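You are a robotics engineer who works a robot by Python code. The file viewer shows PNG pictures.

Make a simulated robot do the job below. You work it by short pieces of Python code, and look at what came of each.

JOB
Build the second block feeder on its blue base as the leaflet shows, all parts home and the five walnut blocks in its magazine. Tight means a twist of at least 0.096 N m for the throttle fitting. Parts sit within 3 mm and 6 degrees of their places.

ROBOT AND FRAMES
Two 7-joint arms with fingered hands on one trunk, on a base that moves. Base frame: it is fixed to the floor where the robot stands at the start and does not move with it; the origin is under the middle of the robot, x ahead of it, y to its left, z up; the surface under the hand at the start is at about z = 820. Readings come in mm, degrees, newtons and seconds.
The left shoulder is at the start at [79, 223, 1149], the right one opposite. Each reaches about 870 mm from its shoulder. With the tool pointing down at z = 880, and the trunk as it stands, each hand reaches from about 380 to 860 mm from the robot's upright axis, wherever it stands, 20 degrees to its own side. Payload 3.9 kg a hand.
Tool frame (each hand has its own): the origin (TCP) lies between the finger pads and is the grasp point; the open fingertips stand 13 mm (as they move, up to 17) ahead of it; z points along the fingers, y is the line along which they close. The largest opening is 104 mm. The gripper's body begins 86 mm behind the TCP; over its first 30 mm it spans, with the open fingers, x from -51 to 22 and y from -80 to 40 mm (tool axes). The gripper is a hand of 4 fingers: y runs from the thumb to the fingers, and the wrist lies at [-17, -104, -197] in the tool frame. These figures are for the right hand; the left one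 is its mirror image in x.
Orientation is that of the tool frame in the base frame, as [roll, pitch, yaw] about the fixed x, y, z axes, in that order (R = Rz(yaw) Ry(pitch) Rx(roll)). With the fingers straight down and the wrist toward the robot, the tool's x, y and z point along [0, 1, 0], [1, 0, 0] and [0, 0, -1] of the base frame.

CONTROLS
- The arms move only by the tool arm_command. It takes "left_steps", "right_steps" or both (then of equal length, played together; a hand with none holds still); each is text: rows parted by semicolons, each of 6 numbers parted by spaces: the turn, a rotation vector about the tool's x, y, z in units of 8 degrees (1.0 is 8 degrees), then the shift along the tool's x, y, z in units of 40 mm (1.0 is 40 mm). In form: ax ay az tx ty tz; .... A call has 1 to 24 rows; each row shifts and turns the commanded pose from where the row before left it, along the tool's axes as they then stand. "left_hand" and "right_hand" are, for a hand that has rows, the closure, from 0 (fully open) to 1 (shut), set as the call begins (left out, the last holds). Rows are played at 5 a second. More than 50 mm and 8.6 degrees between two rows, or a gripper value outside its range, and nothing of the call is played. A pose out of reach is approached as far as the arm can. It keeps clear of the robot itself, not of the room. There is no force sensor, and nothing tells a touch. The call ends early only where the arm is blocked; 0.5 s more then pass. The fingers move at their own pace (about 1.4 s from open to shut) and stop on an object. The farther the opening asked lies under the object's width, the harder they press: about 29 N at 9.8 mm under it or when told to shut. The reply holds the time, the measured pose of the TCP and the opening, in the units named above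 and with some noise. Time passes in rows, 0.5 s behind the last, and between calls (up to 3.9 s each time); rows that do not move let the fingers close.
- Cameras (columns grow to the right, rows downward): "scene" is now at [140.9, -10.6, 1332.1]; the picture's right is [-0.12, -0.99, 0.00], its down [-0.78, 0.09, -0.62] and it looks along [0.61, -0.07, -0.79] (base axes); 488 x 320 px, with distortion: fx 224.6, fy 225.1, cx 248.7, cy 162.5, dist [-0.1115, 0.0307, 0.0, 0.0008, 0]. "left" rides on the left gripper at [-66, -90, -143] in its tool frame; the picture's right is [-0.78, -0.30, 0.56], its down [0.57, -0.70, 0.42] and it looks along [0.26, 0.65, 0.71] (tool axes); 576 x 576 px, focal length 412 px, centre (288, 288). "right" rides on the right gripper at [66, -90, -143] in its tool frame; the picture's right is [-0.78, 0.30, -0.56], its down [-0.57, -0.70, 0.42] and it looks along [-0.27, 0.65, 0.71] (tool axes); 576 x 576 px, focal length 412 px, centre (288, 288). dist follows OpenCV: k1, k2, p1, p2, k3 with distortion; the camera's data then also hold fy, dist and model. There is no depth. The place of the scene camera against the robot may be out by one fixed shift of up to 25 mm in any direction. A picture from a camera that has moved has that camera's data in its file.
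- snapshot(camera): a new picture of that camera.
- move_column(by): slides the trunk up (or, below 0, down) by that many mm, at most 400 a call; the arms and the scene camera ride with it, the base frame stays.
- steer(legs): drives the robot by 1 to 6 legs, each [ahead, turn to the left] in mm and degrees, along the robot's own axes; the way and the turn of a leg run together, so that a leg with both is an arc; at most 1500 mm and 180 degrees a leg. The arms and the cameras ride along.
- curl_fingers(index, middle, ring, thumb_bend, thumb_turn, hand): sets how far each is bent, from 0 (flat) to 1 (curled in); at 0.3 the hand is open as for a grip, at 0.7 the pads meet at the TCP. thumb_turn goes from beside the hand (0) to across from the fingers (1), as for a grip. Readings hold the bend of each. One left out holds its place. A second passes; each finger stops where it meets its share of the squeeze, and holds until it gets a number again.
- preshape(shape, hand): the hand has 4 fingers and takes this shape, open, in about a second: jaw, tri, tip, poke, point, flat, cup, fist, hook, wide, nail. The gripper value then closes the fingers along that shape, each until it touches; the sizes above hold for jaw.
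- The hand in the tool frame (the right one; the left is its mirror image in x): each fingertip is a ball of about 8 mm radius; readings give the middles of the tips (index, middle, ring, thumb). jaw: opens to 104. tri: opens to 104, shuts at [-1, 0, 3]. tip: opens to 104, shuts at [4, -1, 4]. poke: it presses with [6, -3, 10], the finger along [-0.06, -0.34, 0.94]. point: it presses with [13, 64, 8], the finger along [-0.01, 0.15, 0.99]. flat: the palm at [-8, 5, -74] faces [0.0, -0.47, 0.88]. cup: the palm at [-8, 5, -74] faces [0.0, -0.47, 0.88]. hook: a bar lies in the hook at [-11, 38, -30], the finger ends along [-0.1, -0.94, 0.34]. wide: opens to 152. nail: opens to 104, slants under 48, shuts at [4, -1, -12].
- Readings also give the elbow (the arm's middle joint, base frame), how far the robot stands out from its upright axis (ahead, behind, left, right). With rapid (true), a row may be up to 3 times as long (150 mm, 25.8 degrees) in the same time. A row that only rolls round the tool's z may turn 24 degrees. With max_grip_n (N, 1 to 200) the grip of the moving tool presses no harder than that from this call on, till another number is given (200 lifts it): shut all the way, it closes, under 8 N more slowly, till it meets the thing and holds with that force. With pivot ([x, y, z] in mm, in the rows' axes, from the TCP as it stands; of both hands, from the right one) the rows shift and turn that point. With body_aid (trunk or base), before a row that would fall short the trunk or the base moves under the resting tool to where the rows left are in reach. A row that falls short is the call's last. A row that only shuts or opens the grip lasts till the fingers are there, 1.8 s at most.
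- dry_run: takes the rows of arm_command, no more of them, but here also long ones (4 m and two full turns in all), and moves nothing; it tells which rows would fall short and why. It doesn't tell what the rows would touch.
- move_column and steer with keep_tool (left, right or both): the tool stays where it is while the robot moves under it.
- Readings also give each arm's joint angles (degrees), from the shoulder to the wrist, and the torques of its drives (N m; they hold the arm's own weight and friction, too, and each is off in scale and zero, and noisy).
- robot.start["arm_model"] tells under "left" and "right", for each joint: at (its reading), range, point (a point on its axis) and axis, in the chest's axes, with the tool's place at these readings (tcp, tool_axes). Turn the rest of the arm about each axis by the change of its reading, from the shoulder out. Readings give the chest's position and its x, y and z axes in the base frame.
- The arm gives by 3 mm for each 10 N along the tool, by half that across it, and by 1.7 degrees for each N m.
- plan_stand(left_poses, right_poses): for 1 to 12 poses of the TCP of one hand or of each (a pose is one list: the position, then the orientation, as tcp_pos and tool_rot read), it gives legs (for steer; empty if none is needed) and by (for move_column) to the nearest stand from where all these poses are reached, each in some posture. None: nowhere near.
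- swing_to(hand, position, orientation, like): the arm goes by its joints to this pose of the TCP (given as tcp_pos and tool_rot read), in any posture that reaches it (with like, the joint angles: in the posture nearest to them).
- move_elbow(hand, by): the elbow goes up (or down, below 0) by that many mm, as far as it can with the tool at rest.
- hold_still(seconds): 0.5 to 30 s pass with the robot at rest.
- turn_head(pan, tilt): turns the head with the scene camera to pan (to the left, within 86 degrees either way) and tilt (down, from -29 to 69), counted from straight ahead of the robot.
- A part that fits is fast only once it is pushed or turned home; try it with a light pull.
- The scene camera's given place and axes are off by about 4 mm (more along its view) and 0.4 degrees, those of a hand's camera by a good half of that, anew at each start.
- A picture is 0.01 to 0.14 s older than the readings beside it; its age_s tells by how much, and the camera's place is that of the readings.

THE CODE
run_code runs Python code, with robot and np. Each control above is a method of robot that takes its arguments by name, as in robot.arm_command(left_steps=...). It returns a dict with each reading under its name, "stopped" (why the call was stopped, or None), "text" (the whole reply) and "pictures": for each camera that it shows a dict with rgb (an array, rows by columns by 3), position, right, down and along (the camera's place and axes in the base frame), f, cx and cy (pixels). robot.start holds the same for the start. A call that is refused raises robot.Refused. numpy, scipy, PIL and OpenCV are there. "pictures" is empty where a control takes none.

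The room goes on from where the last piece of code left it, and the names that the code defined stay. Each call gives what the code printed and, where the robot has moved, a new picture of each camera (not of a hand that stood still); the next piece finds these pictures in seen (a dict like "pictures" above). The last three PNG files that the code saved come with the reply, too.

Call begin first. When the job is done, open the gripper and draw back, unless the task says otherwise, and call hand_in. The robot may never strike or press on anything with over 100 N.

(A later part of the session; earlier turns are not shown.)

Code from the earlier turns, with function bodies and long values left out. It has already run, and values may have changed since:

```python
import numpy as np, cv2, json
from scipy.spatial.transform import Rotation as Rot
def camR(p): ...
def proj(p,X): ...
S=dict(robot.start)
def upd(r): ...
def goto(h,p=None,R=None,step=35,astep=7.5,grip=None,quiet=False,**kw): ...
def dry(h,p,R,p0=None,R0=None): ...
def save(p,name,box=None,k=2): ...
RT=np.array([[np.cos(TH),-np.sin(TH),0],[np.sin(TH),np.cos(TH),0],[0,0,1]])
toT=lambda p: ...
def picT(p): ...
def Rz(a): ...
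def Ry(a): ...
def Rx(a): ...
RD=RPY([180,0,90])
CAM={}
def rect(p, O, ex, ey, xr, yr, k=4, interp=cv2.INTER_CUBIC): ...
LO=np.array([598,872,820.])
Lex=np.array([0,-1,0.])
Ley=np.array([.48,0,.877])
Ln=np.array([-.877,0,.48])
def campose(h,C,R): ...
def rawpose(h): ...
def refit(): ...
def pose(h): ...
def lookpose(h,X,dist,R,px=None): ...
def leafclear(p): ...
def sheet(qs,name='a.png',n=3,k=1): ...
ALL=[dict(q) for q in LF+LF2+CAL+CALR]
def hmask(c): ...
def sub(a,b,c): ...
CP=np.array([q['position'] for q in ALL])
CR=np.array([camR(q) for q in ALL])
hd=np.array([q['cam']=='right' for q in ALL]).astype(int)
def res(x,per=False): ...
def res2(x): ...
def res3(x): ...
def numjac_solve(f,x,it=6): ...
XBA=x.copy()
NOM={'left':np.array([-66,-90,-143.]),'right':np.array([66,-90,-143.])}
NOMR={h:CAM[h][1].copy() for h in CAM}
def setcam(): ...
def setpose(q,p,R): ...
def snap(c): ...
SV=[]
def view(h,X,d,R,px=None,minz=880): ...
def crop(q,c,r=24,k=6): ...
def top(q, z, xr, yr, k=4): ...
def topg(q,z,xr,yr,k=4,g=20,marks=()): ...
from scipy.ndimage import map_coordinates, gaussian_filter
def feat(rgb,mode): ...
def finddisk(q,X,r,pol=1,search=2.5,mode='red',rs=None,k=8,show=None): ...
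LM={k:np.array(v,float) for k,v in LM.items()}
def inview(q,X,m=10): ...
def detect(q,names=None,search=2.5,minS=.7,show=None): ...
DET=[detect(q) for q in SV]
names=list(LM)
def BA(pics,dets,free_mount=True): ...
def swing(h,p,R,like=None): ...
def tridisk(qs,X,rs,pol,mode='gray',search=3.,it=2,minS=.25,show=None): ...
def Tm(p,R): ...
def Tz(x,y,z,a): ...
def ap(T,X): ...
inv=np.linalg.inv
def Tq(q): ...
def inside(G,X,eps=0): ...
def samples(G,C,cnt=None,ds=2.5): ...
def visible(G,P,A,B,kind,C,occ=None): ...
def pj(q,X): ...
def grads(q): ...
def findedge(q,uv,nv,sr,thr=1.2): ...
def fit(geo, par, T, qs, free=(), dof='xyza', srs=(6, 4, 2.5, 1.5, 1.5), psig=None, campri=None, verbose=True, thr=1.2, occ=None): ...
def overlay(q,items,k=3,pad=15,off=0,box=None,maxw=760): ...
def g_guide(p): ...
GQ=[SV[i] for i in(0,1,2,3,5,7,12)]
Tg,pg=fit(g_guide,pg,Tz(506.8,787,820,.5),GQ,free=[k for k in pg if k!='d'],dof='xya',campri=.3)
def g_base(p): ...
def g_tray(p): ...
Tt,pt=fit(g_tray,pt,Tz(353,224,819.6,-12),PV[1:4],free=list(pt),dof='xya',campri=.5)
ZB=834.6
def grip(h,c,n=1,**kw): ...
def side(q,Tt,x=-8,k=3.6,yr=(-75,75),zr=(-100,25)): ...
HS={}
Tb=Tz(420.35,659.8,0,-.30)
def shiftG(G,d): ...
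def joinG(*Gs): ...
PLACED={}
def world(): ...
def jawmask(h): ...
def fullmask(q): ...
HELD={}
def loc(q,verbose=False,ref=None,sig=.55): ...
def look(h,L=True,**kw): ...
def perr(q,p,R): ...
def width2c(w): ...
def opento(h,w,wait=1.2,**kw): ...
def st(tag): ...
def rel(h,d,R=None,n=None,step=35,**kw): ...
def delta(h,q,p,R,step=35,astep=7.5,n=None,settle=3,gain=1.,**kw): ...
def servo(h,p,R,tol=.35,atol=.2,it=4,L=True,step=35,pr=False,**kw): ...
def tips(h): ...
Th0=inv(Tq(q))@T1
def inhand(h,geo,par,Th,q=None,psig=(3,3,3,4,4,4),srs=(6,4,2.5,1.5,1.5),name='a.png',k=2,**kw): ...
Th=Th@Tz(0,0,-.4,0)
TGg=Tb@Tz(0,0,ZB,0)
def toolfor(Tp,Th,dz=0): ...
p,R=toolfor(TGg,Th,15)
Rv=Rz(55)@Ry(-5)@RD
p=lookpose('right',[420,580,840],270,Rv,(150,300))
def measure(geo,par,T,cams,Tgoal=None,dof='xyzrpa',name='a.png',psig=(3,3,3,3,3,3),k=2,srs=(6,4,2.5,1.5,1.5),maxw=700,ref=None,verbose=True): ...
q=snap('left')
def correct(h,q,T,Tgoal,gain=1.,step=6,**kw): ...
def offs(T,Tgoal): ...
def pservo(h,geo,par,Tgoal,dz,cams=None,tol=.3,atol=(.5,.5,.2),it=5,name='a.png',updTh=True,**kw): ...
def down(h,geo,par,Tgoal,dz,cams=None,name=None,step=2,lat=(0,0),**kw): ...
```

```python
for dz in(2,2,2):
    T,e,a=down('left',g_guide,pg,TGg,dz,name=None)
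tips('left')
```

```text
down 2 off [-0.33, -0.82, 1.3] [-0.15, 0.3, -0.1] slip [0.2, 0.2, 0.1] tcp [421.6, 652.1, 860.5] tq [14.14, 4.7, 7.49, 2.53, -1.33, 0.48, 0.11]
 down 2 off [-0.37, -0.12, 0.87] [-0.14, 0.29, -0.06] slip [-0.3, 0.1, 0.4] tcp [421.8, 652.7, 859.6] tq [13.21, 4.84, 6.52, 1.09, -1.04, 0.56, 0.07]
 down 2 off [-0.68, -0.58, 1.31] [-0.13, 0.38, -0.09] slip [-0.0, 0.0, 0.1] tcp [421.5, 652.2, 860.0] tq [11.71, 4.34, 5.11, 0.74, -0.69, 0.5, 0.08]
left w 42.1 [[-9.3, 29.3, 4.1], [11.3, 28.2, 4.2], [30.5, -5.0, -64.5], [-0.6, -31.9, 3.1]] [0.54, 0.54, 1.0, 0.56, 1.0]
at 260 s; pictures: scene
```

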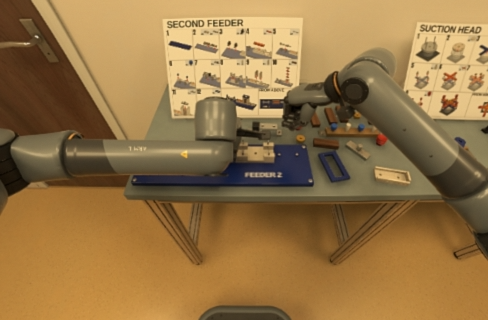

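```python
AM=robot.start['arm_model']
def fk(h,ja):
    m=AM[h];T=np.eye(4);ax=[];pt_=[]
    for a0,p,a,qv in zip(m['at'],m['point'],m['axis'],ja):
        p=np.array(p);a=np.array(a)/np.linalg.norm(a);ax.append(T[:3,:3]@a);pt_.append(ap(T,p))
        R=Rot.from_rotvec(a*np.radians(qv-a0)).as_matrix();T=T@Tm(p-R@p,R)
    return ap(T,m['tcp']),T[:3,:3]@np.array(m['tool_axes']).T,np.array(ax),np.array(pt_)
def chestT(): return Tm(toT(S['chest position']),RT.T@np.array(S['chest axes']).T)
def jac(h):
    p,R,ax,pt_=fk(h,S[h+'_joint angles']);C=chestT()[:3,:3]
    return np.vstack([C@np.cross(ax,p-pt_).T/1000,C@ax.T])
def tq(h,n=3):
    v=[S[h+'_joint torques']]
    for i in range(n-1): upd(robot.hold_still(seconds=.5));v.append(S[h+'_joint torques'])
    return np.mean(v,0)
def force(h,t0,n=1):
    # force that the hand puts on the thing, table axes
    J=jac(h)[:3];w=1/np.array([.6,.6,.5,.5,.2,.2,.1])
    return np.linalg.lstsq(J.T*w[:,None],(tq(h,n)-t0)*w,rcond=None)[0]
t0=np.array([14.7,5.7,8.0,2.0,-1.5,.05,.04])
print(force('left',t0,3))
for dz in(2,2):
    T,e,a=down('left',g_guide,pg,TGg,dz,name=None);print(force('left',t0,3))
```

```text
[ 3.1 -3.1 -8.9]
 down 2 off [-0.65, -0.5, 1.31] [-0.04, 0.36, -0.12] slip [-0.1, 0.1, 0.2] tcp [421.6, 652.2, 859.8] tq [10.95, 3.73, 4.72, 0.35, -0.45, 0.55, 0.01]
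[  3.6  -3.3 -10.9]
 down 2 off [-0.42, -0.1, 1.14] [-0.11, 0.34, -0.03] slip [-0.1, -0.1, 0.4] tcp [422.0, 652.8, 859.2] tq [9.43, 3.75, 3.64, 0.67, -0.05, 0.57, 0.06]
[  3.5  -3.9 -13.7]
at 265 s; pictures: scene
```

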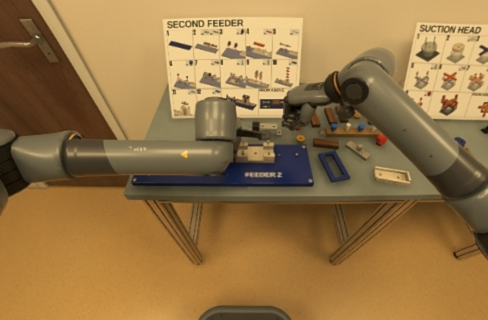

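```python
for dz in(-5,-4,-2,-2):
    T,e,a=down('left',g_guide,pg,TGg,dz,name=None);print(force('left',t0,2))
    if e[2]>2.2:break
```

```text
down -5 off [-0.57, -0.59, 1.3] [-0.13, 0.3, -0.15] slip [0.3, -0.2, -0.6] tcp [421.6, 652.4, 860.0] tq [12.0, 4.12, 5.85, 1.21, -0.82, 0.35, 0.05]
[ 1.9 -2.3 -7.2]
 down -4 off [-0.77, -0.63, 1.51] [-0.16, 0.31, -0.08] slip [-0.1, -0.1, -0.4] tcp [421.5, 652.5, 860.5] tq [15.13, 5.59, 8.13, 1.04, -1.83, 0.19, 0.13]
[ 3.4 -1.2 -1.3]
 down -2 off [-0.34, -0.84, 1.17] [-0.12, 0.31, -0.08] slip [0.0, -0.0, -0.0] tcp [421.9, 652.3, 860.2] tq [15.75, 5.71, 8.71, 1.14, -2.09, 0.16, 0.09]
[ 3.1 -0.8  0.1]
 down -2 off [-0.2, -0.13, 1.05] [-0.07, 0.26, -0.03] slip [0.4, -0.2, -0.4] tcp [421.7, 653.2, 860.5] tq [17.46, 7.05, 9.94, 1.45, -2.71, -0.43, 0.1]
[1.4 2.  5.6]
at 271 s; pictures: scene
```

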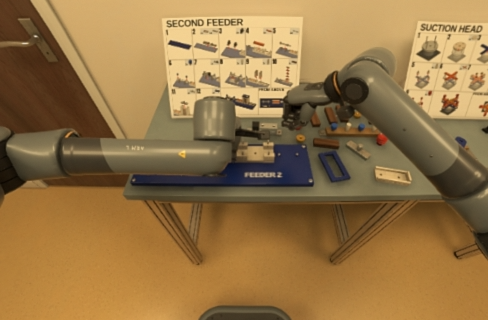

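```python
rel('left',[0,0,-2.5]);opento('left',66,max_grip_n=200);HELD.pop('left')
rel('left',[0,0,60],step=15)
qs=[look('left'),look('right')]
goto('right',[400,380,1000],RD)
upd(robot.preshape(shape='fist',hand='left'))
Rv=Rz(5)@Ry(-30)@RD
p=lookpose('left',[395,660,840],260,Rv);print(p,dry('left',p,Rv)[:150])
for a in [([420,640,840],240,Rz(10)@Ry(10)@RD),([400,660,840],250,Rz(-35)@Ry(-10)@RD)]:
    q=view('left',*a)
    if q: q['mask']=hmask('left');qs.append(loc(q,verbose=True))
T,_=fit(g_guide,pg,TGg,qs,dof='xyzrpa',campri=.2);print(offs(T,TGg),fit.off)
save(crop(qs[-1],proj(qs[-1],[395,660,837])[0],90,5),'a.png',k=1)
```

```text
right at [400.3 378.1 998.1] err [ 0.3 -1.9 -1.9] ang 0.6 w 0.0
[307.7 724.8 876.3] every row is in reach
left fingertips at the last pose, as now bent (base frame): [[514.0, 569.0, 920.0], [518.0, 588.0, 918.0], [519.0, 607.0, 923.0]
fit n [361] inl 0.68 med 0.40 pos [420.49, 661.45, -1.37] rpy [0.0, 0.0, -0.3] sd [0.04, 0.2, 0.14] {} 
fit n [296] inl 0.88 med 0.23 pos [420.74, 659.61, -0.14] rpy [0.0, 0.0, -0.3] sd [0.05, 0.11, 0.08] {} 
fit n [411, 528, 303, 449] inl 0.84 med 0.22 pos [419.63, 659.15, 836.49] rpy [0.06, 0.31, -0.34] sd [0.11, 0.11, 0.13, 0.05, 0.07, 0.02] {} off 1.1
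(array([-0.7, -0.7,  1.9]), array([ 0.1,  0.3, -0. ])) [[ 0.  -0.6 -0.1]
 [-0.   0.3  0.2]
 [-0.4  1.1 -0.6]
 [ 0.4 -0.8  0.4]]
at 282 s; pictures: scene, right, left, a.png
```

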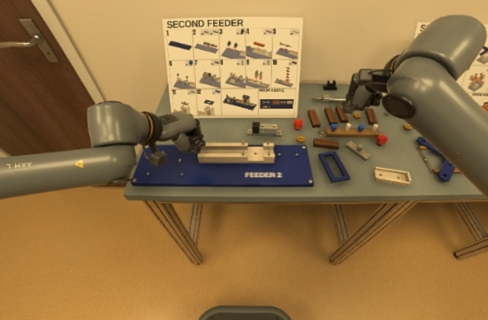

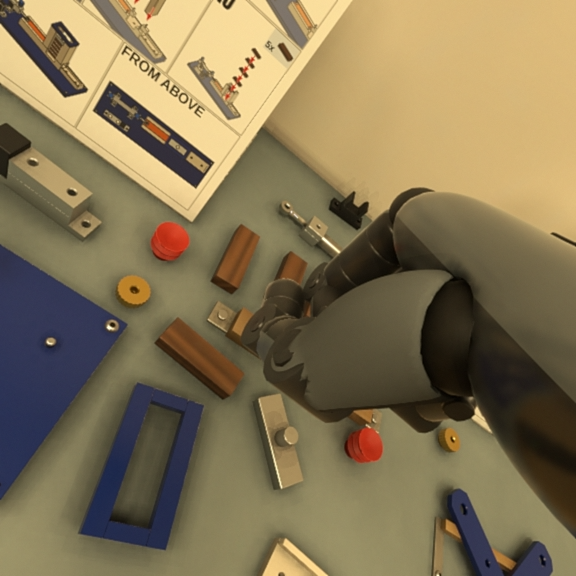

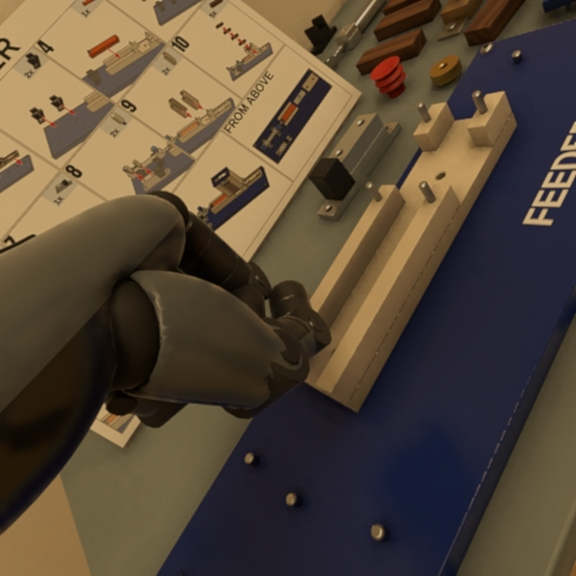

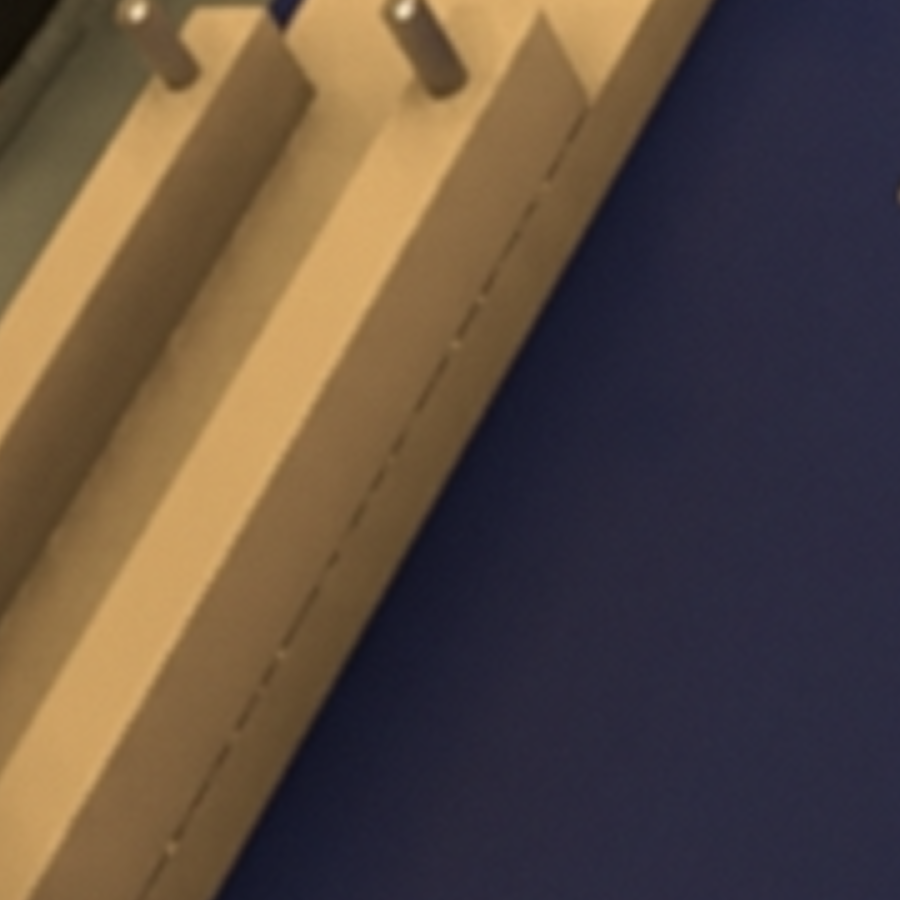

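```python
GS=qs
pl=XBA[12:15]
def lp(x,y): return LO+x*Lex+y*Ley+(pl[0]+pl[1]*(x-200)/200+pl[2]*(y-150)/150)*Ln
ex=lp(400,150)-lp(0,150);ex/=np.linalg.norm(ex);ey=lp(200,300)-lp(200,0);ey-=ex*(ey@ex);ey/=np.linalg.norm(ey)
TEX={}
def gray(P): 
    return np.log(cv2.cvtColor(P,cv2.COLOR_RGB2GRAY).astype(np.float32)+25)
def maketex(name,T,xr,yr,pics,k=3,nf=220,md=30):
    st_=[]
    for q in pics:
        g=gray(rect(q,T[:3,3],T[:3,0],T[:3,1],xr,yr,k));m=rect({**q,'rgb':hmask(q['cam'])},T[:3,3],T[:3,0],T[:3,1],xr,yr,k,cv2.INTER_NEAREST)>0
        lo=gaussian_filter(g*m,14)/np.maximum(gaussian_filter(m*1.,14),1e-3);m=cv2.erode(m.astype(np.uint8),np.ones((15,15),np.uint8))>0
        st_.append(np.where(m,g-lo,np.nan))
    import warnings
    with warnings.catch_warnings():
        warnings.simplefilter('ignore');M=np.nanmedian(st_,0)
    ok=cv2.erode(np.isfinite(M).astype(np.uint8),np.ones((45,45),np.uint8),borderValue=0);M=cv2.GaussianBlur(np.nan_to_num(M).astype(np.float32),(0,0),.8)
    c=cv2.goodFeaturesToTrack(M,nf,.02,md,mask=ok*255,blockSize=13)[:,0].astype(int)
    TEX[name]=dict(T=T,xr=xr,yr=yr,k=k,M=M,c=c,P=np.c_[xr[0]+(c[:,0]+.5)/k,yr[1]-(c[:,1]+.5)/k,np.zeros(len(c))])
pics=[]
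for j,q in enumerate(ALL):
    m_=XBA[:12].reshape(2,6)[hd[j]];e=XBA[15+6*j:21+6*j];R=Rot.from_rotvec(np.radians(e[3:])).as_matrix()@CR[j]@Rot.from_rotvec(np.radians(m_[3:])).as_matrix()
    pics.append({**q,'position':CP[j]+CR[j]@m_[:3]+e[:3],'right':R[:,0],'down':R[:,1],'along':R[:,2]})
maketex('leaf',Tm(lp(0,0),np.c_[ex,ey,np.cross(ex,ey)]),(5,415),(5,295),pics)
maketex('text',Tm([356,572,ZB],Rz(-90.3)),(-58,58),(-17,17),[SV[9]],k=4,nf=14,md=26)
print(len(TEX['leaf']['c']),len(TEX['text']['c']))
def texobs(q,name,sr=10,minc=.88):
    t=TEX[name];T=t['T'];k=t['k'];W=ap(T,t['P']);V=q['position']-W;dist=np.linalg.norm(V,axis=1)
    uv=pj(q,W);ok=(uv>14).all(1)&(uv<562).all(1)&((-V)@q['along']>30)&((V@T[:3,2])/dist>.4)&(dist<620)
    if not ok.any(): return np.zeros(0,int),np.zeros((0,2))
    g=cv2.GaussianBlur(gray(rect(q,T[:3,3],T[:3,0],T[:3,1],t['xr'],t['yr'],k)),(0,0),.8);g=np.pad(g,20,mode='edge');I=[];U=[]
    for i in np.where(ok)[0]:
        x,y=t['c'][i];Tp=t['M'][y-16:y+17,x-16:x+17];Wn=g[y+4-sr:y+37+sr,x+4-sr:x+37+sr]
        if Wn.std()<.02: continue
        r=cv2.matchTemplate(Wn,Tp,cv2.TM_CCOEFF_NORMED);_,mx,_,(a,b)=cv2.minMaxLoc(r)
        if mx<minc or a in(0,2*sr) or b in(0,2*sr): continue
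        d=np.array([a-sr+sub(*r[b,a-1:a+2]),-(b-sr+sub(*r[b-1:b+2,a])),0])/k
        I.append(i);U.append(pj(q,ap(T,t['P'][i]+d)[None])[0])
    return np.array(I,int),np.array(U).reshape(-1,2)
BP=[q for q in SV]+GS+[HS['tri'][1]]
for q in ALL:
    h=q['cam'];R=camR(q)@NOMR[h].T;q2=dict(q);q2['R0']=R;q2['p0']=q['position']-R@NOM[h];q2['sig']=.7;setpose(q2,q2['p0'],R);BP.append(q2)
for q in BP: q['tex']={n:texobs(q,n,sr=14) for n in TEX}
for i,q in enumerate(BP): q['pins']=DET[i] if i<len(DET) else detect(q,[n for n in LM if n not in('g1','g2') or i>len(SV)+3],minS=.8)
print([(len(q['tex']['leaf'][0]),len(q['tex']['text'][0]),len(q['pins'])) for q in BP])
BP=[q for q in BP if len(q['tex']['leaf'][0])+len(q['tex']['text'][0])+len(q['pins'])>0]
def GBA(pics):
    n=len(pics);rows=[]
    for i,q in enumerate(pics):
        for kk,nm in enumerate(('leaf','text')):
            for j,uv in zip(*q['tex'][nm]): rows.append((i,kk,j,*uv,.25))
        for nm,uv in q['pins'].items(): rows.append((i,2,names.index(nm),*uv,.3 if nm[0]!='s' else .6))
    o=np.array(rows);ii,kk,jj=o[:,:3].astype(int).T;hh=np.array([q['cam']=='right' for q in pics])*1;sg=np.array([q.get('sig',.5) for q in pics])
    P0=np.array([q['p0'] for q in pics]);R0=np.array([q['R0'] for q in pics]);X0=np.array([LM[k] for k in names])
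    cp=np.array([CAM[h][0] for h in('left','right')]);cr=np.array([CAM[h][1] for h in('left','right')]);w=np.ones(len(o));ispin=np.array([k[0]!='s' for k in names])
    def un(x):
        Ts=[]
        for a,nm in enumerate(('leaf','text')):
            v=x[12+7*a:19+7*a];Ts.append((TEX[nm]['T']@Tm(v[:3],Rot.from_rotvec(np.radians(v[3:6])).as_matrix()),1+v[6]/100))
        return x[:12].reshape(2,6),Ts,x[26:26+6*n].reshape(n,6),X0+x[26+6*n:].reshape(-1,3)
    def f(x):
        m,Ts,e,X=un(x);W=np.zeros((len(o),3))
        for a,nm in enumerate(('leaf','text')): W[kk==a]=ap(Ts[a][0],TEX[nm]['P'][jj[kk==a]]*Ts[a][1])
        W[kk==2]=X[jj[kk==2]]
        R=Rot.from_rotvec(np.radians(e[:,3:])).as_matrix()@R0;C=P0+e[:,:3]+np.einsum('nij,nj->ni',R,(cp+m[:,:3])[hh])
        Rc=R@(cr@Rot.from_rotvec(np.radians(m[:,3:])).as_matrix())[hh];Xc=np.einsum('nji,nj->ni',Rc[ii],W-C[ii]);uv=Xc[:,:2]/Xc[:,2:]*411.7+288
        return np.r_[((uv-o[:,3:5])*(w/o[:,5])[:,None]).ravel(),(e[:,:3]/sg[:,None]).ravel(),(e[:,3:]/.06).ravel(),(m[:,:3]/3).ravel(),(m[:,3:]/.3).ravel(),x[22:24]/.01,(X[ispin,2]-X[ispin,2].mean())/.02,(X[~ispin,2]-X[~ispin,2].mean())/.02,x[26+6*n:]/20]
    x=np.zeros(26+6*n+3*len(names))
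    for thr in(3,1.2,.7,.7):
        x,cov=numjac_solve(f,x,2);w=np.ones(len(o));r=np.linalg.norm(f(x)[:2*len(o)].reshape(-1,2),axis=1)*o[:,5];w=(r<thr)*1.
    print('n',len(o),w.sum(),'rms',[np.sqrt(np.mean(r[(w>0)&(kk==a)]**2)).round(2) for a in range(3)],'mount',x[:12].round(2).tolist(),np.sqrt(np.diag(cov))[:12].round(2).tolist(),'tex',x[12:26].round(2).tolist())
    print('pose std',x[26:26+6*n].reshape(n,6).std(0).round(2).tolist())
    return un(x)
m,Ts,e,X=GBA(BP)
for k_,v in zip(names,X): print(k_,v.round(2).tolist(),(v-LM[k_]).round(2).tolist())
print(Ts[1][0][:3,3])
```

```text
204 1
[(2, 0, 7), (9, 0, 3), (31, 0, 4), (25, 0, 6), (23, 1, 5), (62, 0, 4), (37, 0, 5), (0, 0, 4), (27, 0, 7), (2, 1, 4), (2, 1, 3), (12, 0, 2), (77, 0, 3), (0, 0, 1), (0, 0, 0), (5, 0, 0), (0, 0, 0), (0, 0, 0), (0, 0, 0), (0, 0, 0), (39, 0, 1), (76, 0, 2), (75, 0, 1), (77, 1, 2), (39, 0, 1), (76, 0, 2), (98, 0, 4), (44, 0, 0), (95, 0, 0), (90, 0, 0), (85, 0, 0), (88, 0, 0), (43, 0, 0), (68, 0, 0), (93, 0, 0), (56, 0, 0), (103, 0, 0), (133, 0, 0), (95, 0, 1), (72, 0, 0), (64, 0, 1), (69, 0, 0), (103, 0, 0), (94, 0, 0), (80, 0, 0), (72, 0, 0), (70, 0, 0), (96, 0, 0), (88, 0, 0), (135, 0, 1)]
n 2808 2801.0 rms [np.float64(0.18), np.float64(0.13), np.float64(0.28)] mount [-0.34, -0.48, 0.2, 0.01, -0.08, 0.0, -0.18, -0.09, -0.16, -0.01, -0.03, -0.03] [0.26, 0.23, 0.36, 0.03, 0.03, 0.03, 0.31, 0.28, 0.39, 0.03, 0.03, 0.03] tex [0.63, -0.41, 0.45, -0.02, 0.03, -0.01, -0.09, 1.32, -0.75, 1.52, -0.0, 0.0, 0.86, -2.63]
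pose std [0.54, 0.48, 0.52, 0.04, 0.04, 0.04]
c1b [441.27, 874.83, 841.26] [-0.37, -0.1, 0.41]
c1f [401.06, 875.04, 841.26] [-0.32, -0.05, 0.41]
c2b [440.9, 801.78, 841.26] [-0.39, -0.06, 0.41]
c2f [400.87, 802.06, 841.26] [-0.34, -0.06, 0.41]
v1 [354.31, 879.77, 841.26] [-0.37, -0.08, 0.41]
v2 [353.79, 787.83, 841.25] [-0.34, -0.07, 0.41]
g1 [420.37, 726.02, 841.26] [-0.33, -0.01, 0.41]
g2 [419.63, 593.55, 841.26] [-0.36, -0.05, 0.41]
t1 [419.46, 527.39, 841.26] [-0.23, 0.14, 0.41]
t2 [419.2, 477.43, 841.26] [-0.22, 0.23, 0.41]
sBL [455.86, 914.56, 836.79] [-0.27, -0.05, 0.18]
sFL [337.0, 914.71, 836.79] [-0.35, -0.05, 0.18]
sBR [453.18, 452.06, 836.79] [-0.26, 0.18, 0.18]
sFR [334.92, 453.08, 836.79] [0.04, 0.2, 0.18]
[355.2 570.7 836.1]
at 282 s; pictures: none, as the robot has not moved
```

```python
def applyBA(m,Ts,e,X,pics):
    for k_,v in zip(names,X): LM[k_]=v
    for i,h in enumerate(('left','right')): CAM[h]=(CAM[h][0]+m[i,:3],CAM[h][1]@Rot.from_rotvec(np.radians(m[i,3:])).as_matrix())
    for q,ee in zip(pics,e): setpose(q,q['p0']+ee[:3],Rot.from_rotvec(np.radians(ee[3:])).as_matrix()@q['R0'])
applyBA(m,Ts,e,X,BP);TEX['leaf']['T']=Ts[0][0]
good=[q for q in BP if len(q['tex']['leaf'][0])>40]
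maketex('leaf',TEX['leaf']['T'],(5,415),(5,295),good)
maketex('text',Tm([356,572,835.3],Rz(-90.3)),(-64,64),(-22,22),[SV[4]],k=4,nf=14,md=24);print(len(TEX['text']['c']))
for q in BP: q['tex']={n:texobs(q,n,sr=8) for n in TEX}
print([len(q['tex']['text'][0]) for q in BP])
m,Ts,e,X=GBA(BP);applyBA(m,Ts,e,X,BP)
for a,nm in enumerate(('leaf','text')): print(nm,Ts[a][0][:3,3],Ts[a][1])
print(LM['g1'],LM['g2'],CAM['left'][0],CAM['right'][0])
for q in BP: q.pop('_g',None)
Tb=Tz(*((LM['g1']+LM['g2'])[:2]/2),0,-.30)
pb=dict(x0=-92.9,x1=42.4,y0=-216,y1=263.2,zb=819.6,zt=835)
Tb,pb=fit(g_base,pb,Tb,SV[:14],free=list(pb),dof='a',campri=.1,srs=(2.5,1.5,1.5))
Tg2,pg2=fit(g_guide,pg,Tz(505.9,784.8,819.6,.43),GQ,free=[k for k in pg if k!='d'],dof='xya',campri=.1,srs=(2.5,1.5,1.5))
T,_=fit(g_guide,pg2,Tb@Tz(0,0,836,0),GS,dof='xyzrpa',campri=.1);print(offs(T,Tb),fit.off)
T,_=fit(g_guide,pg2,Tb@Tz(0,0,836,0),GS,dof='xyza',free=['f','h','ph'],campri=.1);print(offs(T,Tb),fit.off)
```

```text
14
[0, 0, 0, 3, 14, 9, 12, 0, 0, 1, 14, 6, 1, 0, 0, 4, 7, 6, 14, 4, 7, 0, 0, 0, 0, 0, 0, 0, 0, 0, 0, 0, 0, 0, 0, 0, 0, 0, 0, 0, 0, 0, 0, 0, 0]
n 2954 2944.0 rms [np.float64(0.17), np.float64(0.2), np.float64(0.3)] mount [0.12, 0.06, -0.04, 0.01, 0.01, -0.01, 0.04, -0.03, -0.11, -0.0, 0.01, -0.01] [0.26, 0.23, 0.35, 0.03, 0.03, 0.03, 0.3, 0.27, 0.38, 0.03, 0.03, 0.03] tex [-0.01, 0.0, -0.02, -0.0, -0.01, 0.01, 0.01, -0.09, -0.06, 0.19, -0.0, -0.0, 0.02, -0.25]
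pose std [0.53, 0.48, 0.52, 0.04, 0.04, 0.04]
leaf [593.  871.4 822.3] 1.0000856757423824
text [355.9 572.1 835.5] 0.9974644925710816
[420.5 726.  841.2] [419.7 593.6 841.2] [ -69.1  -92.4 -144.1] [  66.8  -88.4 -140.7]
fit n [136, 139, 132, 190, 192, 224, 155, 160, 214, 151, 146, 160, 261, 43] inl 0.89 med 0.17 pos [420.08, 659.82, 0.0] rpy [0.0, 0.0, -0.28] sd [0.01] {'x0': -92.93, 'x1': 42.5, 'y0': -215.98, 'y1': 263.3, 'zb': 819.92, 'zt': 834.67} off 0.2
fit n [333, 348, 462, 188, 296, 453, 448] inl 0.89 med 0.18 pos [505.86, 784.89, 819.6] rpy [0.0, 0.0, 0.44] sd [0.06, 0.11, 0.02] {'w': 50.12, 'c': 27.14, 'y0': -116.19, 'y1': -88.38, 'y2': -44.06, 'y3': 88.91, 'f': 9.6, 'h': 25.71, 'px': 19.31, 'pa': -32.21, 'pb': -100.24, 'ph': 39.22, 'pr': 2.45, 'r': 3.07} off 0.1
fit n [414, 534, 311, 451] inl 0.81 med 0.23 pos [419.63, 659.74, 835.95] rpy [0.04, 0.38, -0.29] sd [0.07, 0.06, 0.09, 0.04, 0.07, 0.02] {} off 0.2
(array([ -0.5,  -0.1, 835.9]), array([ 0. ,  0.4, -0. ])) [[-0.   0.  -0. ]
 [-0.   0.1  0. ]
 [-0.  -0.  -0.1]
 [ 0.1 -0.2  0.1]]
fit n [414, 536, 309, 455] inl 0.85 med 0.17 pos [419.92, 659.71, 834.95] rpy [0.0, 0.0, -0.32] sd [0.06, 0.06, 0.12, 0.01] {'f': 10.38, 'h': 26.56, 'ph': 39.99} off 0.1
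(array([ -0.2,  -0.1, 834.9]), array([ 0.,  0., -0.])) [[-0.  -0.  -0. ]
 [ 0.   0.1  0. ]
 [ 0.  -0.  -0. ]
 [-0.  -0.1  0. ]]
at 282 s; pictures: none, as the robot has not moved
```

```python
ZB=835.0;ZT=819.7
TEX['leaf']['T']=Ts[0][0];TEX['text']['T']=Ts[1][0];TEX['text']['P']=TEX['text']['P']*Ts[1][1]
Tb=Tz(*((LM['g1']+LM['g2'])[:2]/2),0,-.30)
PIN={k:ap(inv(Tb),v) for k,v in LM.items()}
pg=dict(pg2);pg.update(f=10.35,h=26.5,ph=39.9)
GBASE=dict(box=[(-92.93,42.5,-215.98,263.3,ZT,834.7)])
PLACED['guide']=shiftG(g_guide(pg),[-.15,-.1,ZB])
HID={'g1','g2'}
def edgecorr(q,G,T,sr,occ=None,thr=1.2):
    C=ap(inv(T),q['position']);P,D,A,B,kind,cnt=samples(G,C,ds=3.)
    W=ap(T,P);uv=pj(q,W);d=pj(q,W+.1*D@T[:3,:3].T)-uv;ln=np.linalg.norm(d,axis=1)
    ok=(uv>4).all(1)&(uv<571).all(1)&(ln>.03)&((W-q['position'])@q['along']>20)
    ok&=q['mask'][np.clip(uv[:,1],0,575).astype(int),np.clip(uv[:,0],0,575).astype(int)]>0
    i=np.where(ok)[0]
    if len(i): i=i[visible(G,P[i],A[i],B[i],kind[i],C,(lambda X:occ(ap(T,X))) if occ else None)]
    if len(i)==0: return np.zeros((0,3)),np.zeros((0,2)),np.zeros((0,2)),np.zeros(0)
    nv=(np.c_[d[:,1],-d[:,0]]/ln[:,None])[i];f,g,mag=findedge(q,uv[i],nv,sr,thr)
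    return W[i][g],nv[g],(uv[i]+nv*f[:,None])[g],np.minimum(1,mag[g]/5)**.5
LASTT={}
def loc(q,verbose=False,ref=None,sig=.55):
    if 'mask' not in q: fullmask(q)
    G,T0=ref if ref else (world(),Tb)
    occs=[(Gh,inv((Tq(q) if h==q['cam'] else Tm(*rawpose(h)))@Th)) for h,(Gh,Th) in HELD.items()]
    occ=(lambda X:sum(inside(Gh,ap(Ti,X),-2.) for Gh,Ti in occs)>0) if occs else None
    PW=[];PU=[];PS=[];cnt=[]
    if not ref:
        for nm in TEX:
            I,U=texobs(q,nm,sr=9);PW+=list(ap(TEX[nm]['T'],TEX[nm]['P'][I]));PU+=list(U);PS+=[.45 if nm=='leaf' else .3]*len(I);cnt.append(len(I))
        c=0
        for nm,uv in detect(q,[n for n in LM if n not in HID],minS=.75,search=2.).items():
            V=q['position']-LM[nm];X=LM[nm]+V/np.linalg.norm(V)*np.arange(5,150,1.5)[:,None]
            if q['mask'][int(uv[1]),int(uv[0])]==0 or (occ and occ(X).any()) or inside(G,ap(inv(T0),X),-2).any(): continue
            PW.append(LM[nm]);PU.append(uv);PS.append(.25 if nm[0]!='s' else .6);c+=1
        cnt.append(c)
    PW=np.array(PW).reshape(-1,3);PU=np.array(PU).reshape(-1,2);PS=np.array(PS)
    x=np.zeros(6);tmp=dict(q);sg=np.r_[[sig]*3,[.06]*3]
    def put(qq,x): return setpose(qq,q['p0']+x[:3],Rot.from_rotvec(np.radians(x[3:])).as_matrix()@q['R0'])
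    for sr in([None] if len(PW)>2 else [4])+[2.5,1.5]:
        W,nv,tg,mg=edgecorr(put(q,x),G,T0,sr,occ) if sr else (np.zeros((0,3)),np.zeros((0,2)),np.zeros((0,2)),np.zeros(0))
        def f(x):
            put(tmp,x);return np.r_[(pj(tmp,PW)-PU).ravel(),((pj(tmp,W)-tg)*nv).sum(1)]
        r0=f(x);J=np.array([(f(x+np.eye(6)[i]*.01)-r0)/.01 for i in range(6)]).T.reshape(len(r0),6);s_=np.r_[np.repeat(PS,2),.9/np.sqrt(mg+1e-9)];dx=np.zeros(6)
        for c in np.geomspace(sr or 5,.6,7):
            r=r0+J@dx;w=1/(1+(r/c)**2)**2/s_**2;H=J.T@(J*w[:,None])+np.diag(1/sg**2);dx=-np.linalg.solve(H,J.T@(w*r0)+x/sg**2)
        x=x+dx
    put(q,x);q['d']=x[:3];q['sd']=np.sqrt(np.diag(inv(H)))[:3]
    if verbose: print(' loc',cnt,len(W),'med %.2f'%(np.median(abs(r)) if len(r) else -1),x.round(2).tolist(),q['sd'].round(2).tolist())
    return q
for q in GS: loc(dict(q),verbose=True);print((q['tcp']-q['p0']).round(2))
goto('left',[400,830,1020],RD)
upd(robot.preshape(shape='tri',hand='right'));opento('right',54)
Tt=Tz(353.4,223.8,ZT,-11.87)
gp=ap(Tt,[0,-6,0]);Rg=Rz(-11.87)@RD
goto('right',[gp[0],gp[1],900],Rg)
q=look('right',L=False);Tt,_=fit(g_tray,pt,Tt,[q],dof='xya',psig=[1,1,1,1,1,1])
```

```text
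loc [78, 6, 2] 463 med 0.13 [-0.08, -0.21, -1.02, 0.0, -0.05, 0.01] [0.03, 0.04, 0.09]
[-0.1 -0.3 -0.9]
 loc [78, 14, 3] 612 med 0.16 [0.23, -0.58, 0.28, -0.06, 0.03, -0.02] [0.05, 0.05, 0.1]
[ 0.2 -0.6  0.3]
 loc [39, 4, 2] 534 med 0.21 [-0.04, 0.2, -0.34, 0.01, 0.03, -0.01] [0.04, 0.06, 0.09]
[-0.   0.2 -0.4]
 loc [84, 7, 3] 541 med 0.14 [-0.31, 0.17, 0.06, -0.03, 0.02, 0.07] [0.05, 0.07, 0.08]
[-0.3  0.3  0.1]
left at [ 399.8  830.9 1021.9] err [-0.2  0.9  1.9] ang 0.7 w 0.0
right at [354.9 218.7 901.4] err [2.7 0.8 1.4] ang 0.2 w 54.6
fit n [206] inl 0.87 med 0.19 pos [354.7, 224.59, 819.7] rpy [0.0, 0.0, -11.83] sd [0.04, 0.08, 0.09] {}
at 289 s; pictures: scene, right, left
```

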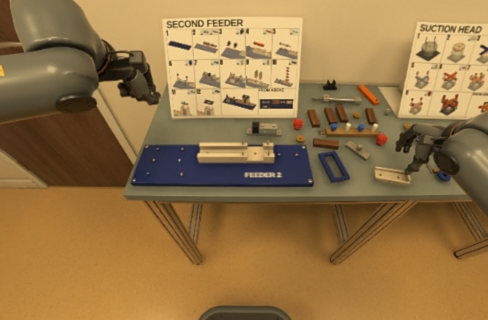

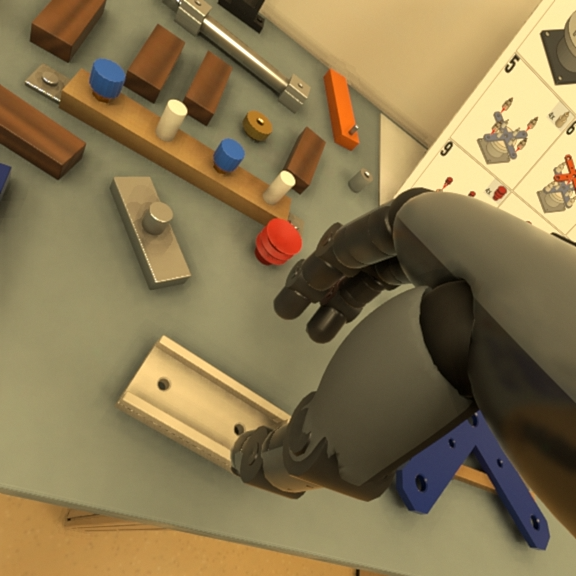

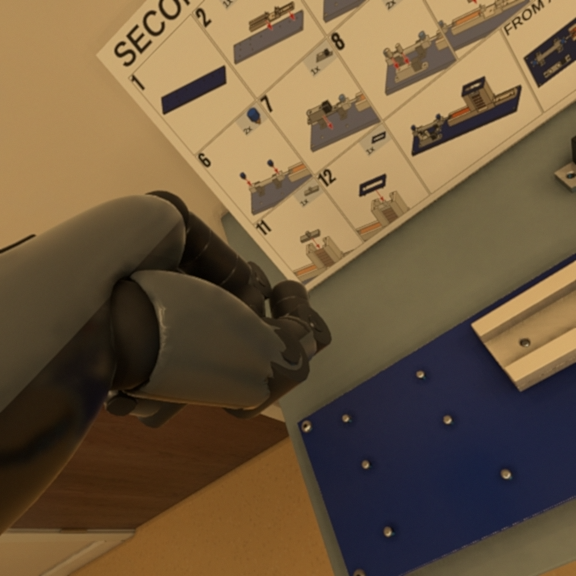

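```python
def descend(h,geo,par,Tp,p,R,hover=18,step=6):
    ref=(geo(par),Tp);p=np.array(p,float)
    q=servo(h,p+[0,0,hover],R,tol=.5,atol=.4,it=3,step=10,ref=ref,sig=.8)
    t0=tq(h,1);delta(h,q,p,R,step=step)
    q=look(h,ref=ref,sig=.8);print(' at',(q['tcp']-p).round(1),'F',force(h,t0));return q
def close(h,N,wait=1.):
    grip(h,1,max_grip_n=N);upd(robot.hold_still(seconds=wait));tips(h)
def lift(h,geo,par,Tp,dz=35,lat=(0,0),name='a.png',**kw):
    q=look(h,L=False);T1,_=fit(geo,par,Tp,[q],dof='xyzrpa',psig=[2,2,1,2,2,3],**kw);print(' moved by grip',*[v.round(1) for v in offs(T1,Tp)])
    Th=inv(Tq(q))@T1
    delta(h,q,q['tcp']+[lat[0],lat[1],dz],q['R'],step=8)
    Th=inhand(h,geo,par,Th,name=name,**kw);tips(h);return Th
gp=ap(Tt,[0,-8,0])
q=descend('right',g_tray,pt,Tt,[gp[0],gp[1],833.8],Rg)
close('right',16)
Th=lift('right',g_tray,pt,Tt,50)
```

```text
servo end 3 [353.5, 216.8, 851.6] [0.4, -0.0, -0.16] [-0.12, -0.07, -0.31]
 at [-0.  -0.9 -0.2] F [-1.1  0.4  0.7]
right w 33.9 [[8.7, 25.1, 3.8], [-11.5, 24.7, 4.7], [-29.4, -4.7, -64.1], [0.1, -26.7, 3.0]] [0.57, 0.57, 1.0, 0.57, 1.0]
fit n [130] inl 0.72 med 0.33 pos [353.1, 223.31, 821.4] rpy [-1.78, 0.21, -13.2] sd [0.28, 0.14, 0.48, 0.61, 0.34, 0.32] {} 
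 moved by grip [-1.3 -1.6  1.7] [-1.8  0.2 -1.4]
fit n [133] inl 0.74 med 0.29 pos [352.35, 223.15, 872.51] rpy [-3.16, 0.79, -13.44] sd [0.27, 0.13, 0.46, 0.55, 0.33, 0.26] {} 
 in hand [8.67, -1.49, 11.52] change [-0.83, 0.28, 1.29] [-1.3, 0.57, -0.27]
right w 33.9 [[8.7, 25.1, 3.8], [-11.5, 24.7, 4.7], [-29.4, -4.7, -64.1], [0.1, -26.7, 3.0]] [0.57, 0.57, 1.0, 0.57, 1.0]
at 299 s; pictures: scene, right, a.png
```

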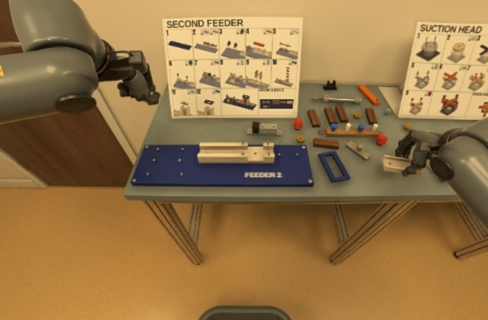

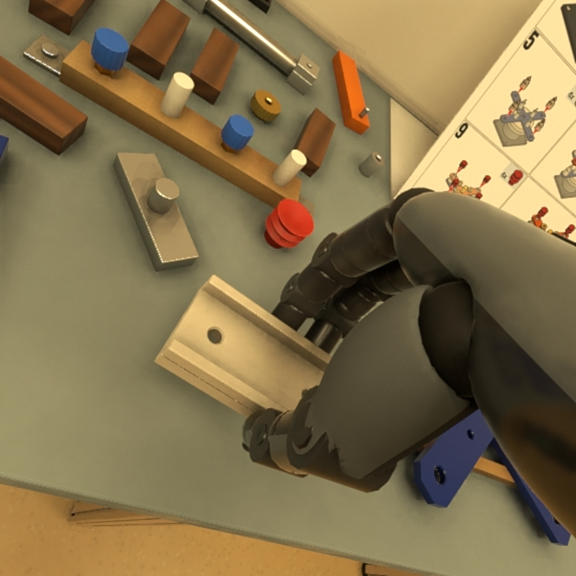

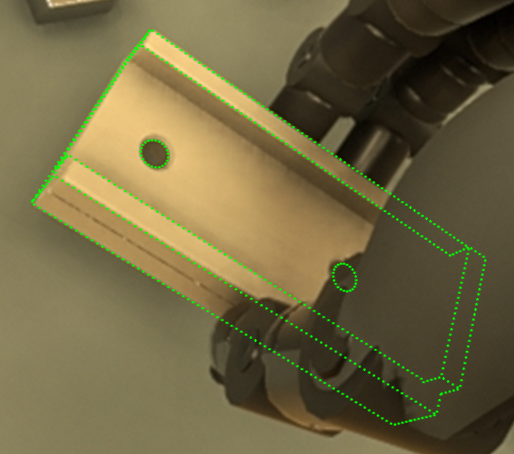

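```python
TGt=Tb@Tz((PIN['t1'][0]+PIN['t2'][0])/2,(PIN['t1'][1]+PIN['t2'][1])/2,ZB,0)
p,R=toolfor(TGt@Tz(0,-12,0,0),Th0*0+Tm([8.7,-1.5,13],RD.T),45);goto('right',p,R,step=25)
Rv=Rz(-75)@Ry(0)@RD
p=lookpose('left',[420,500,860],260,Rv,(420,300));print(p,dry('left',p,Rv)[:200])
goto('left',p,Rv)
q=snap('right');T,qs=measure(g_tray,pt,Tq(q)@Th,['right','left'],TGt,k=3)
```

```text
right at [420.1 483.1 892.3] err [-0.6  1.4 -0.7] ang 0.1 w 33.8
[469.6 554.1 939.9] every row is in reach
left fingertips at the last pose, as now bent (base frame): [[631.0, 356.0, 992.0], [650.0, 356.0, 993.0], [669.0, 357.0, 998.0], [616.0, 336.0, 954.0]]
left at [471.4 554.8 936.4] err [ 1.8  0.7 -3.5] ang 0.6 w 0.0
fit n [124, 258] inl 0.84 med 0.24 pos [420.33, 492.42, 879.07] rpy [-0.27, 0.75, -0.24] sd [0.19, 0.18, 0.25, 0.19, 0.23, 0.07] {} off 0.2
 off goal [1.02, -9.95, 44.07] [-0.27, 0.75, 0.07] cam shifts [[-0.4, 0.4, -0.0], [-0.0, -1.0, 0.2]] [[0.2, 0.0, 0.1], [-0.2, -0.0, -0.1]]
at 304 s; pictures: scene, right, left, a.png
```

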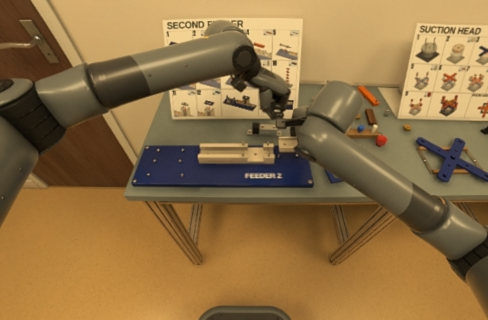

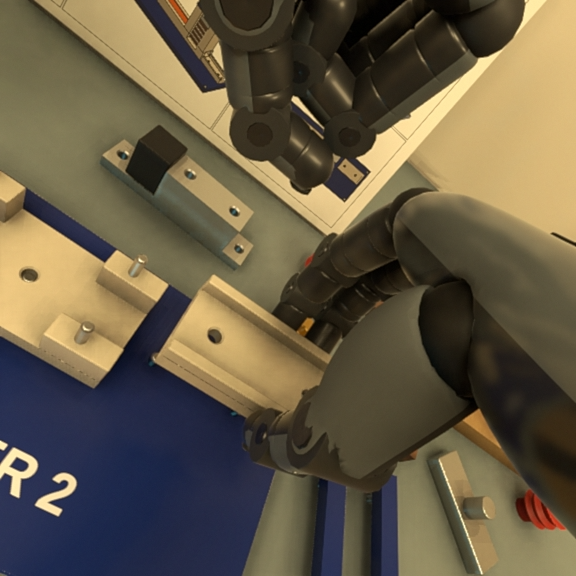

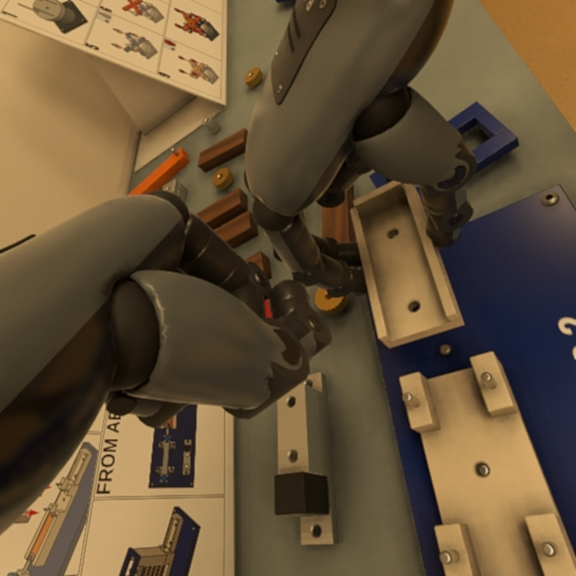

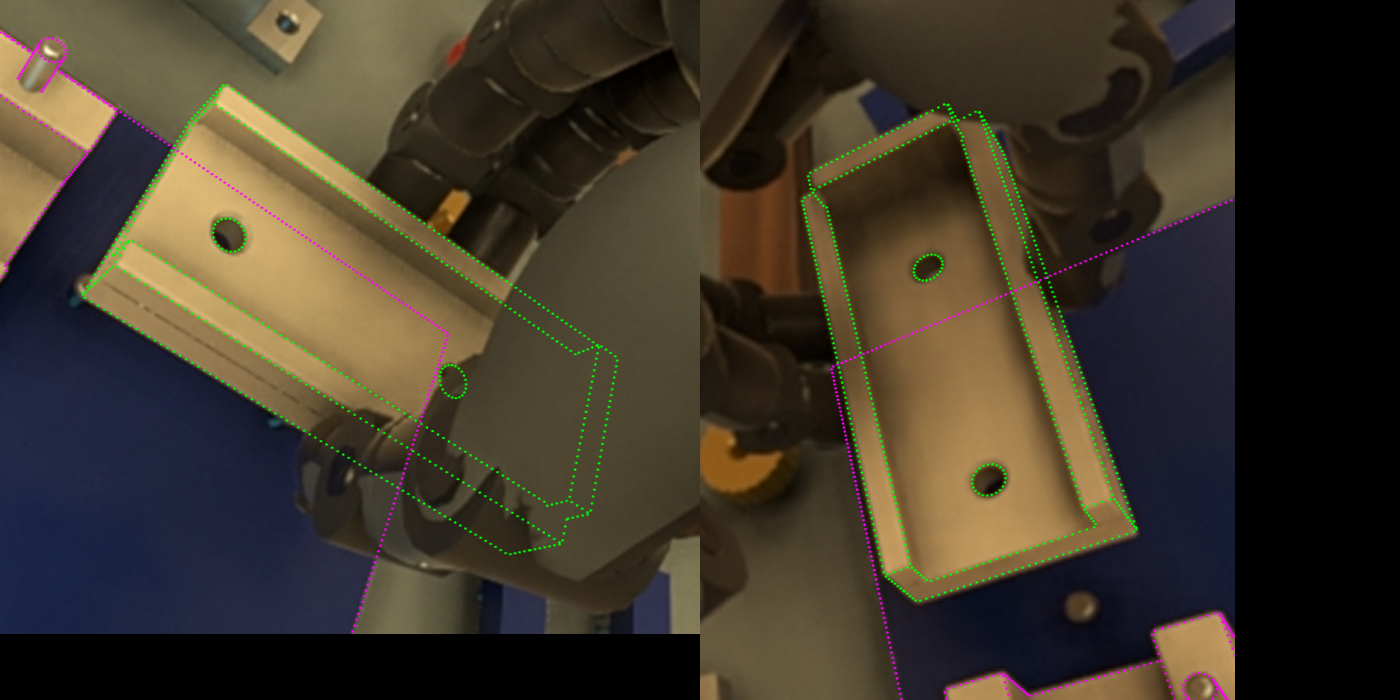

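```python
pt.update(f=6.9,h=15,h2=21,w=40,c=30.1,y0=-50,y1=40,y2=-45)
HELD['right']=(g_tray(pt),inv(Tq(qs[0]))@T)
HID|={'t1','t2'}
T,qs=pservo('right',g_tray,pt,TGt@Tz(0,-4,0,0),11,it=1,name=None)
T,qs=pservo('right',g_tray,pt,TGt,9.5,k=3)
```

```text
part 0 [1.02, -5.89, 32.87] [-0.35, 0.68, 0.06]
 part 1 [-0.04, -0.73, -0.3] [-0.08, -0.3, -0.04]
 part 0 [-0.04, -4.72, 1.21] [-0.07, -0.37, -0.04]
 part 1 [-0.21, -0.91, 0.58] [-0.1, 0.44, -0.05]
 part 2 [0.36, -0.81, 1.33] [0.0, -0.3, 0.01]
 part 3 [0.23, 0.1, -0.5] [-0.2, 0.73, -0.06]
 part 4 [-0.64, 0.32, 1.1] [0.01, 0.1, -0.01]
 part 5 [-0.53, 0.24, 0.66] [0.35, 0.16, 0.1]
at 311 s; pictures: scene, right, a.png
```

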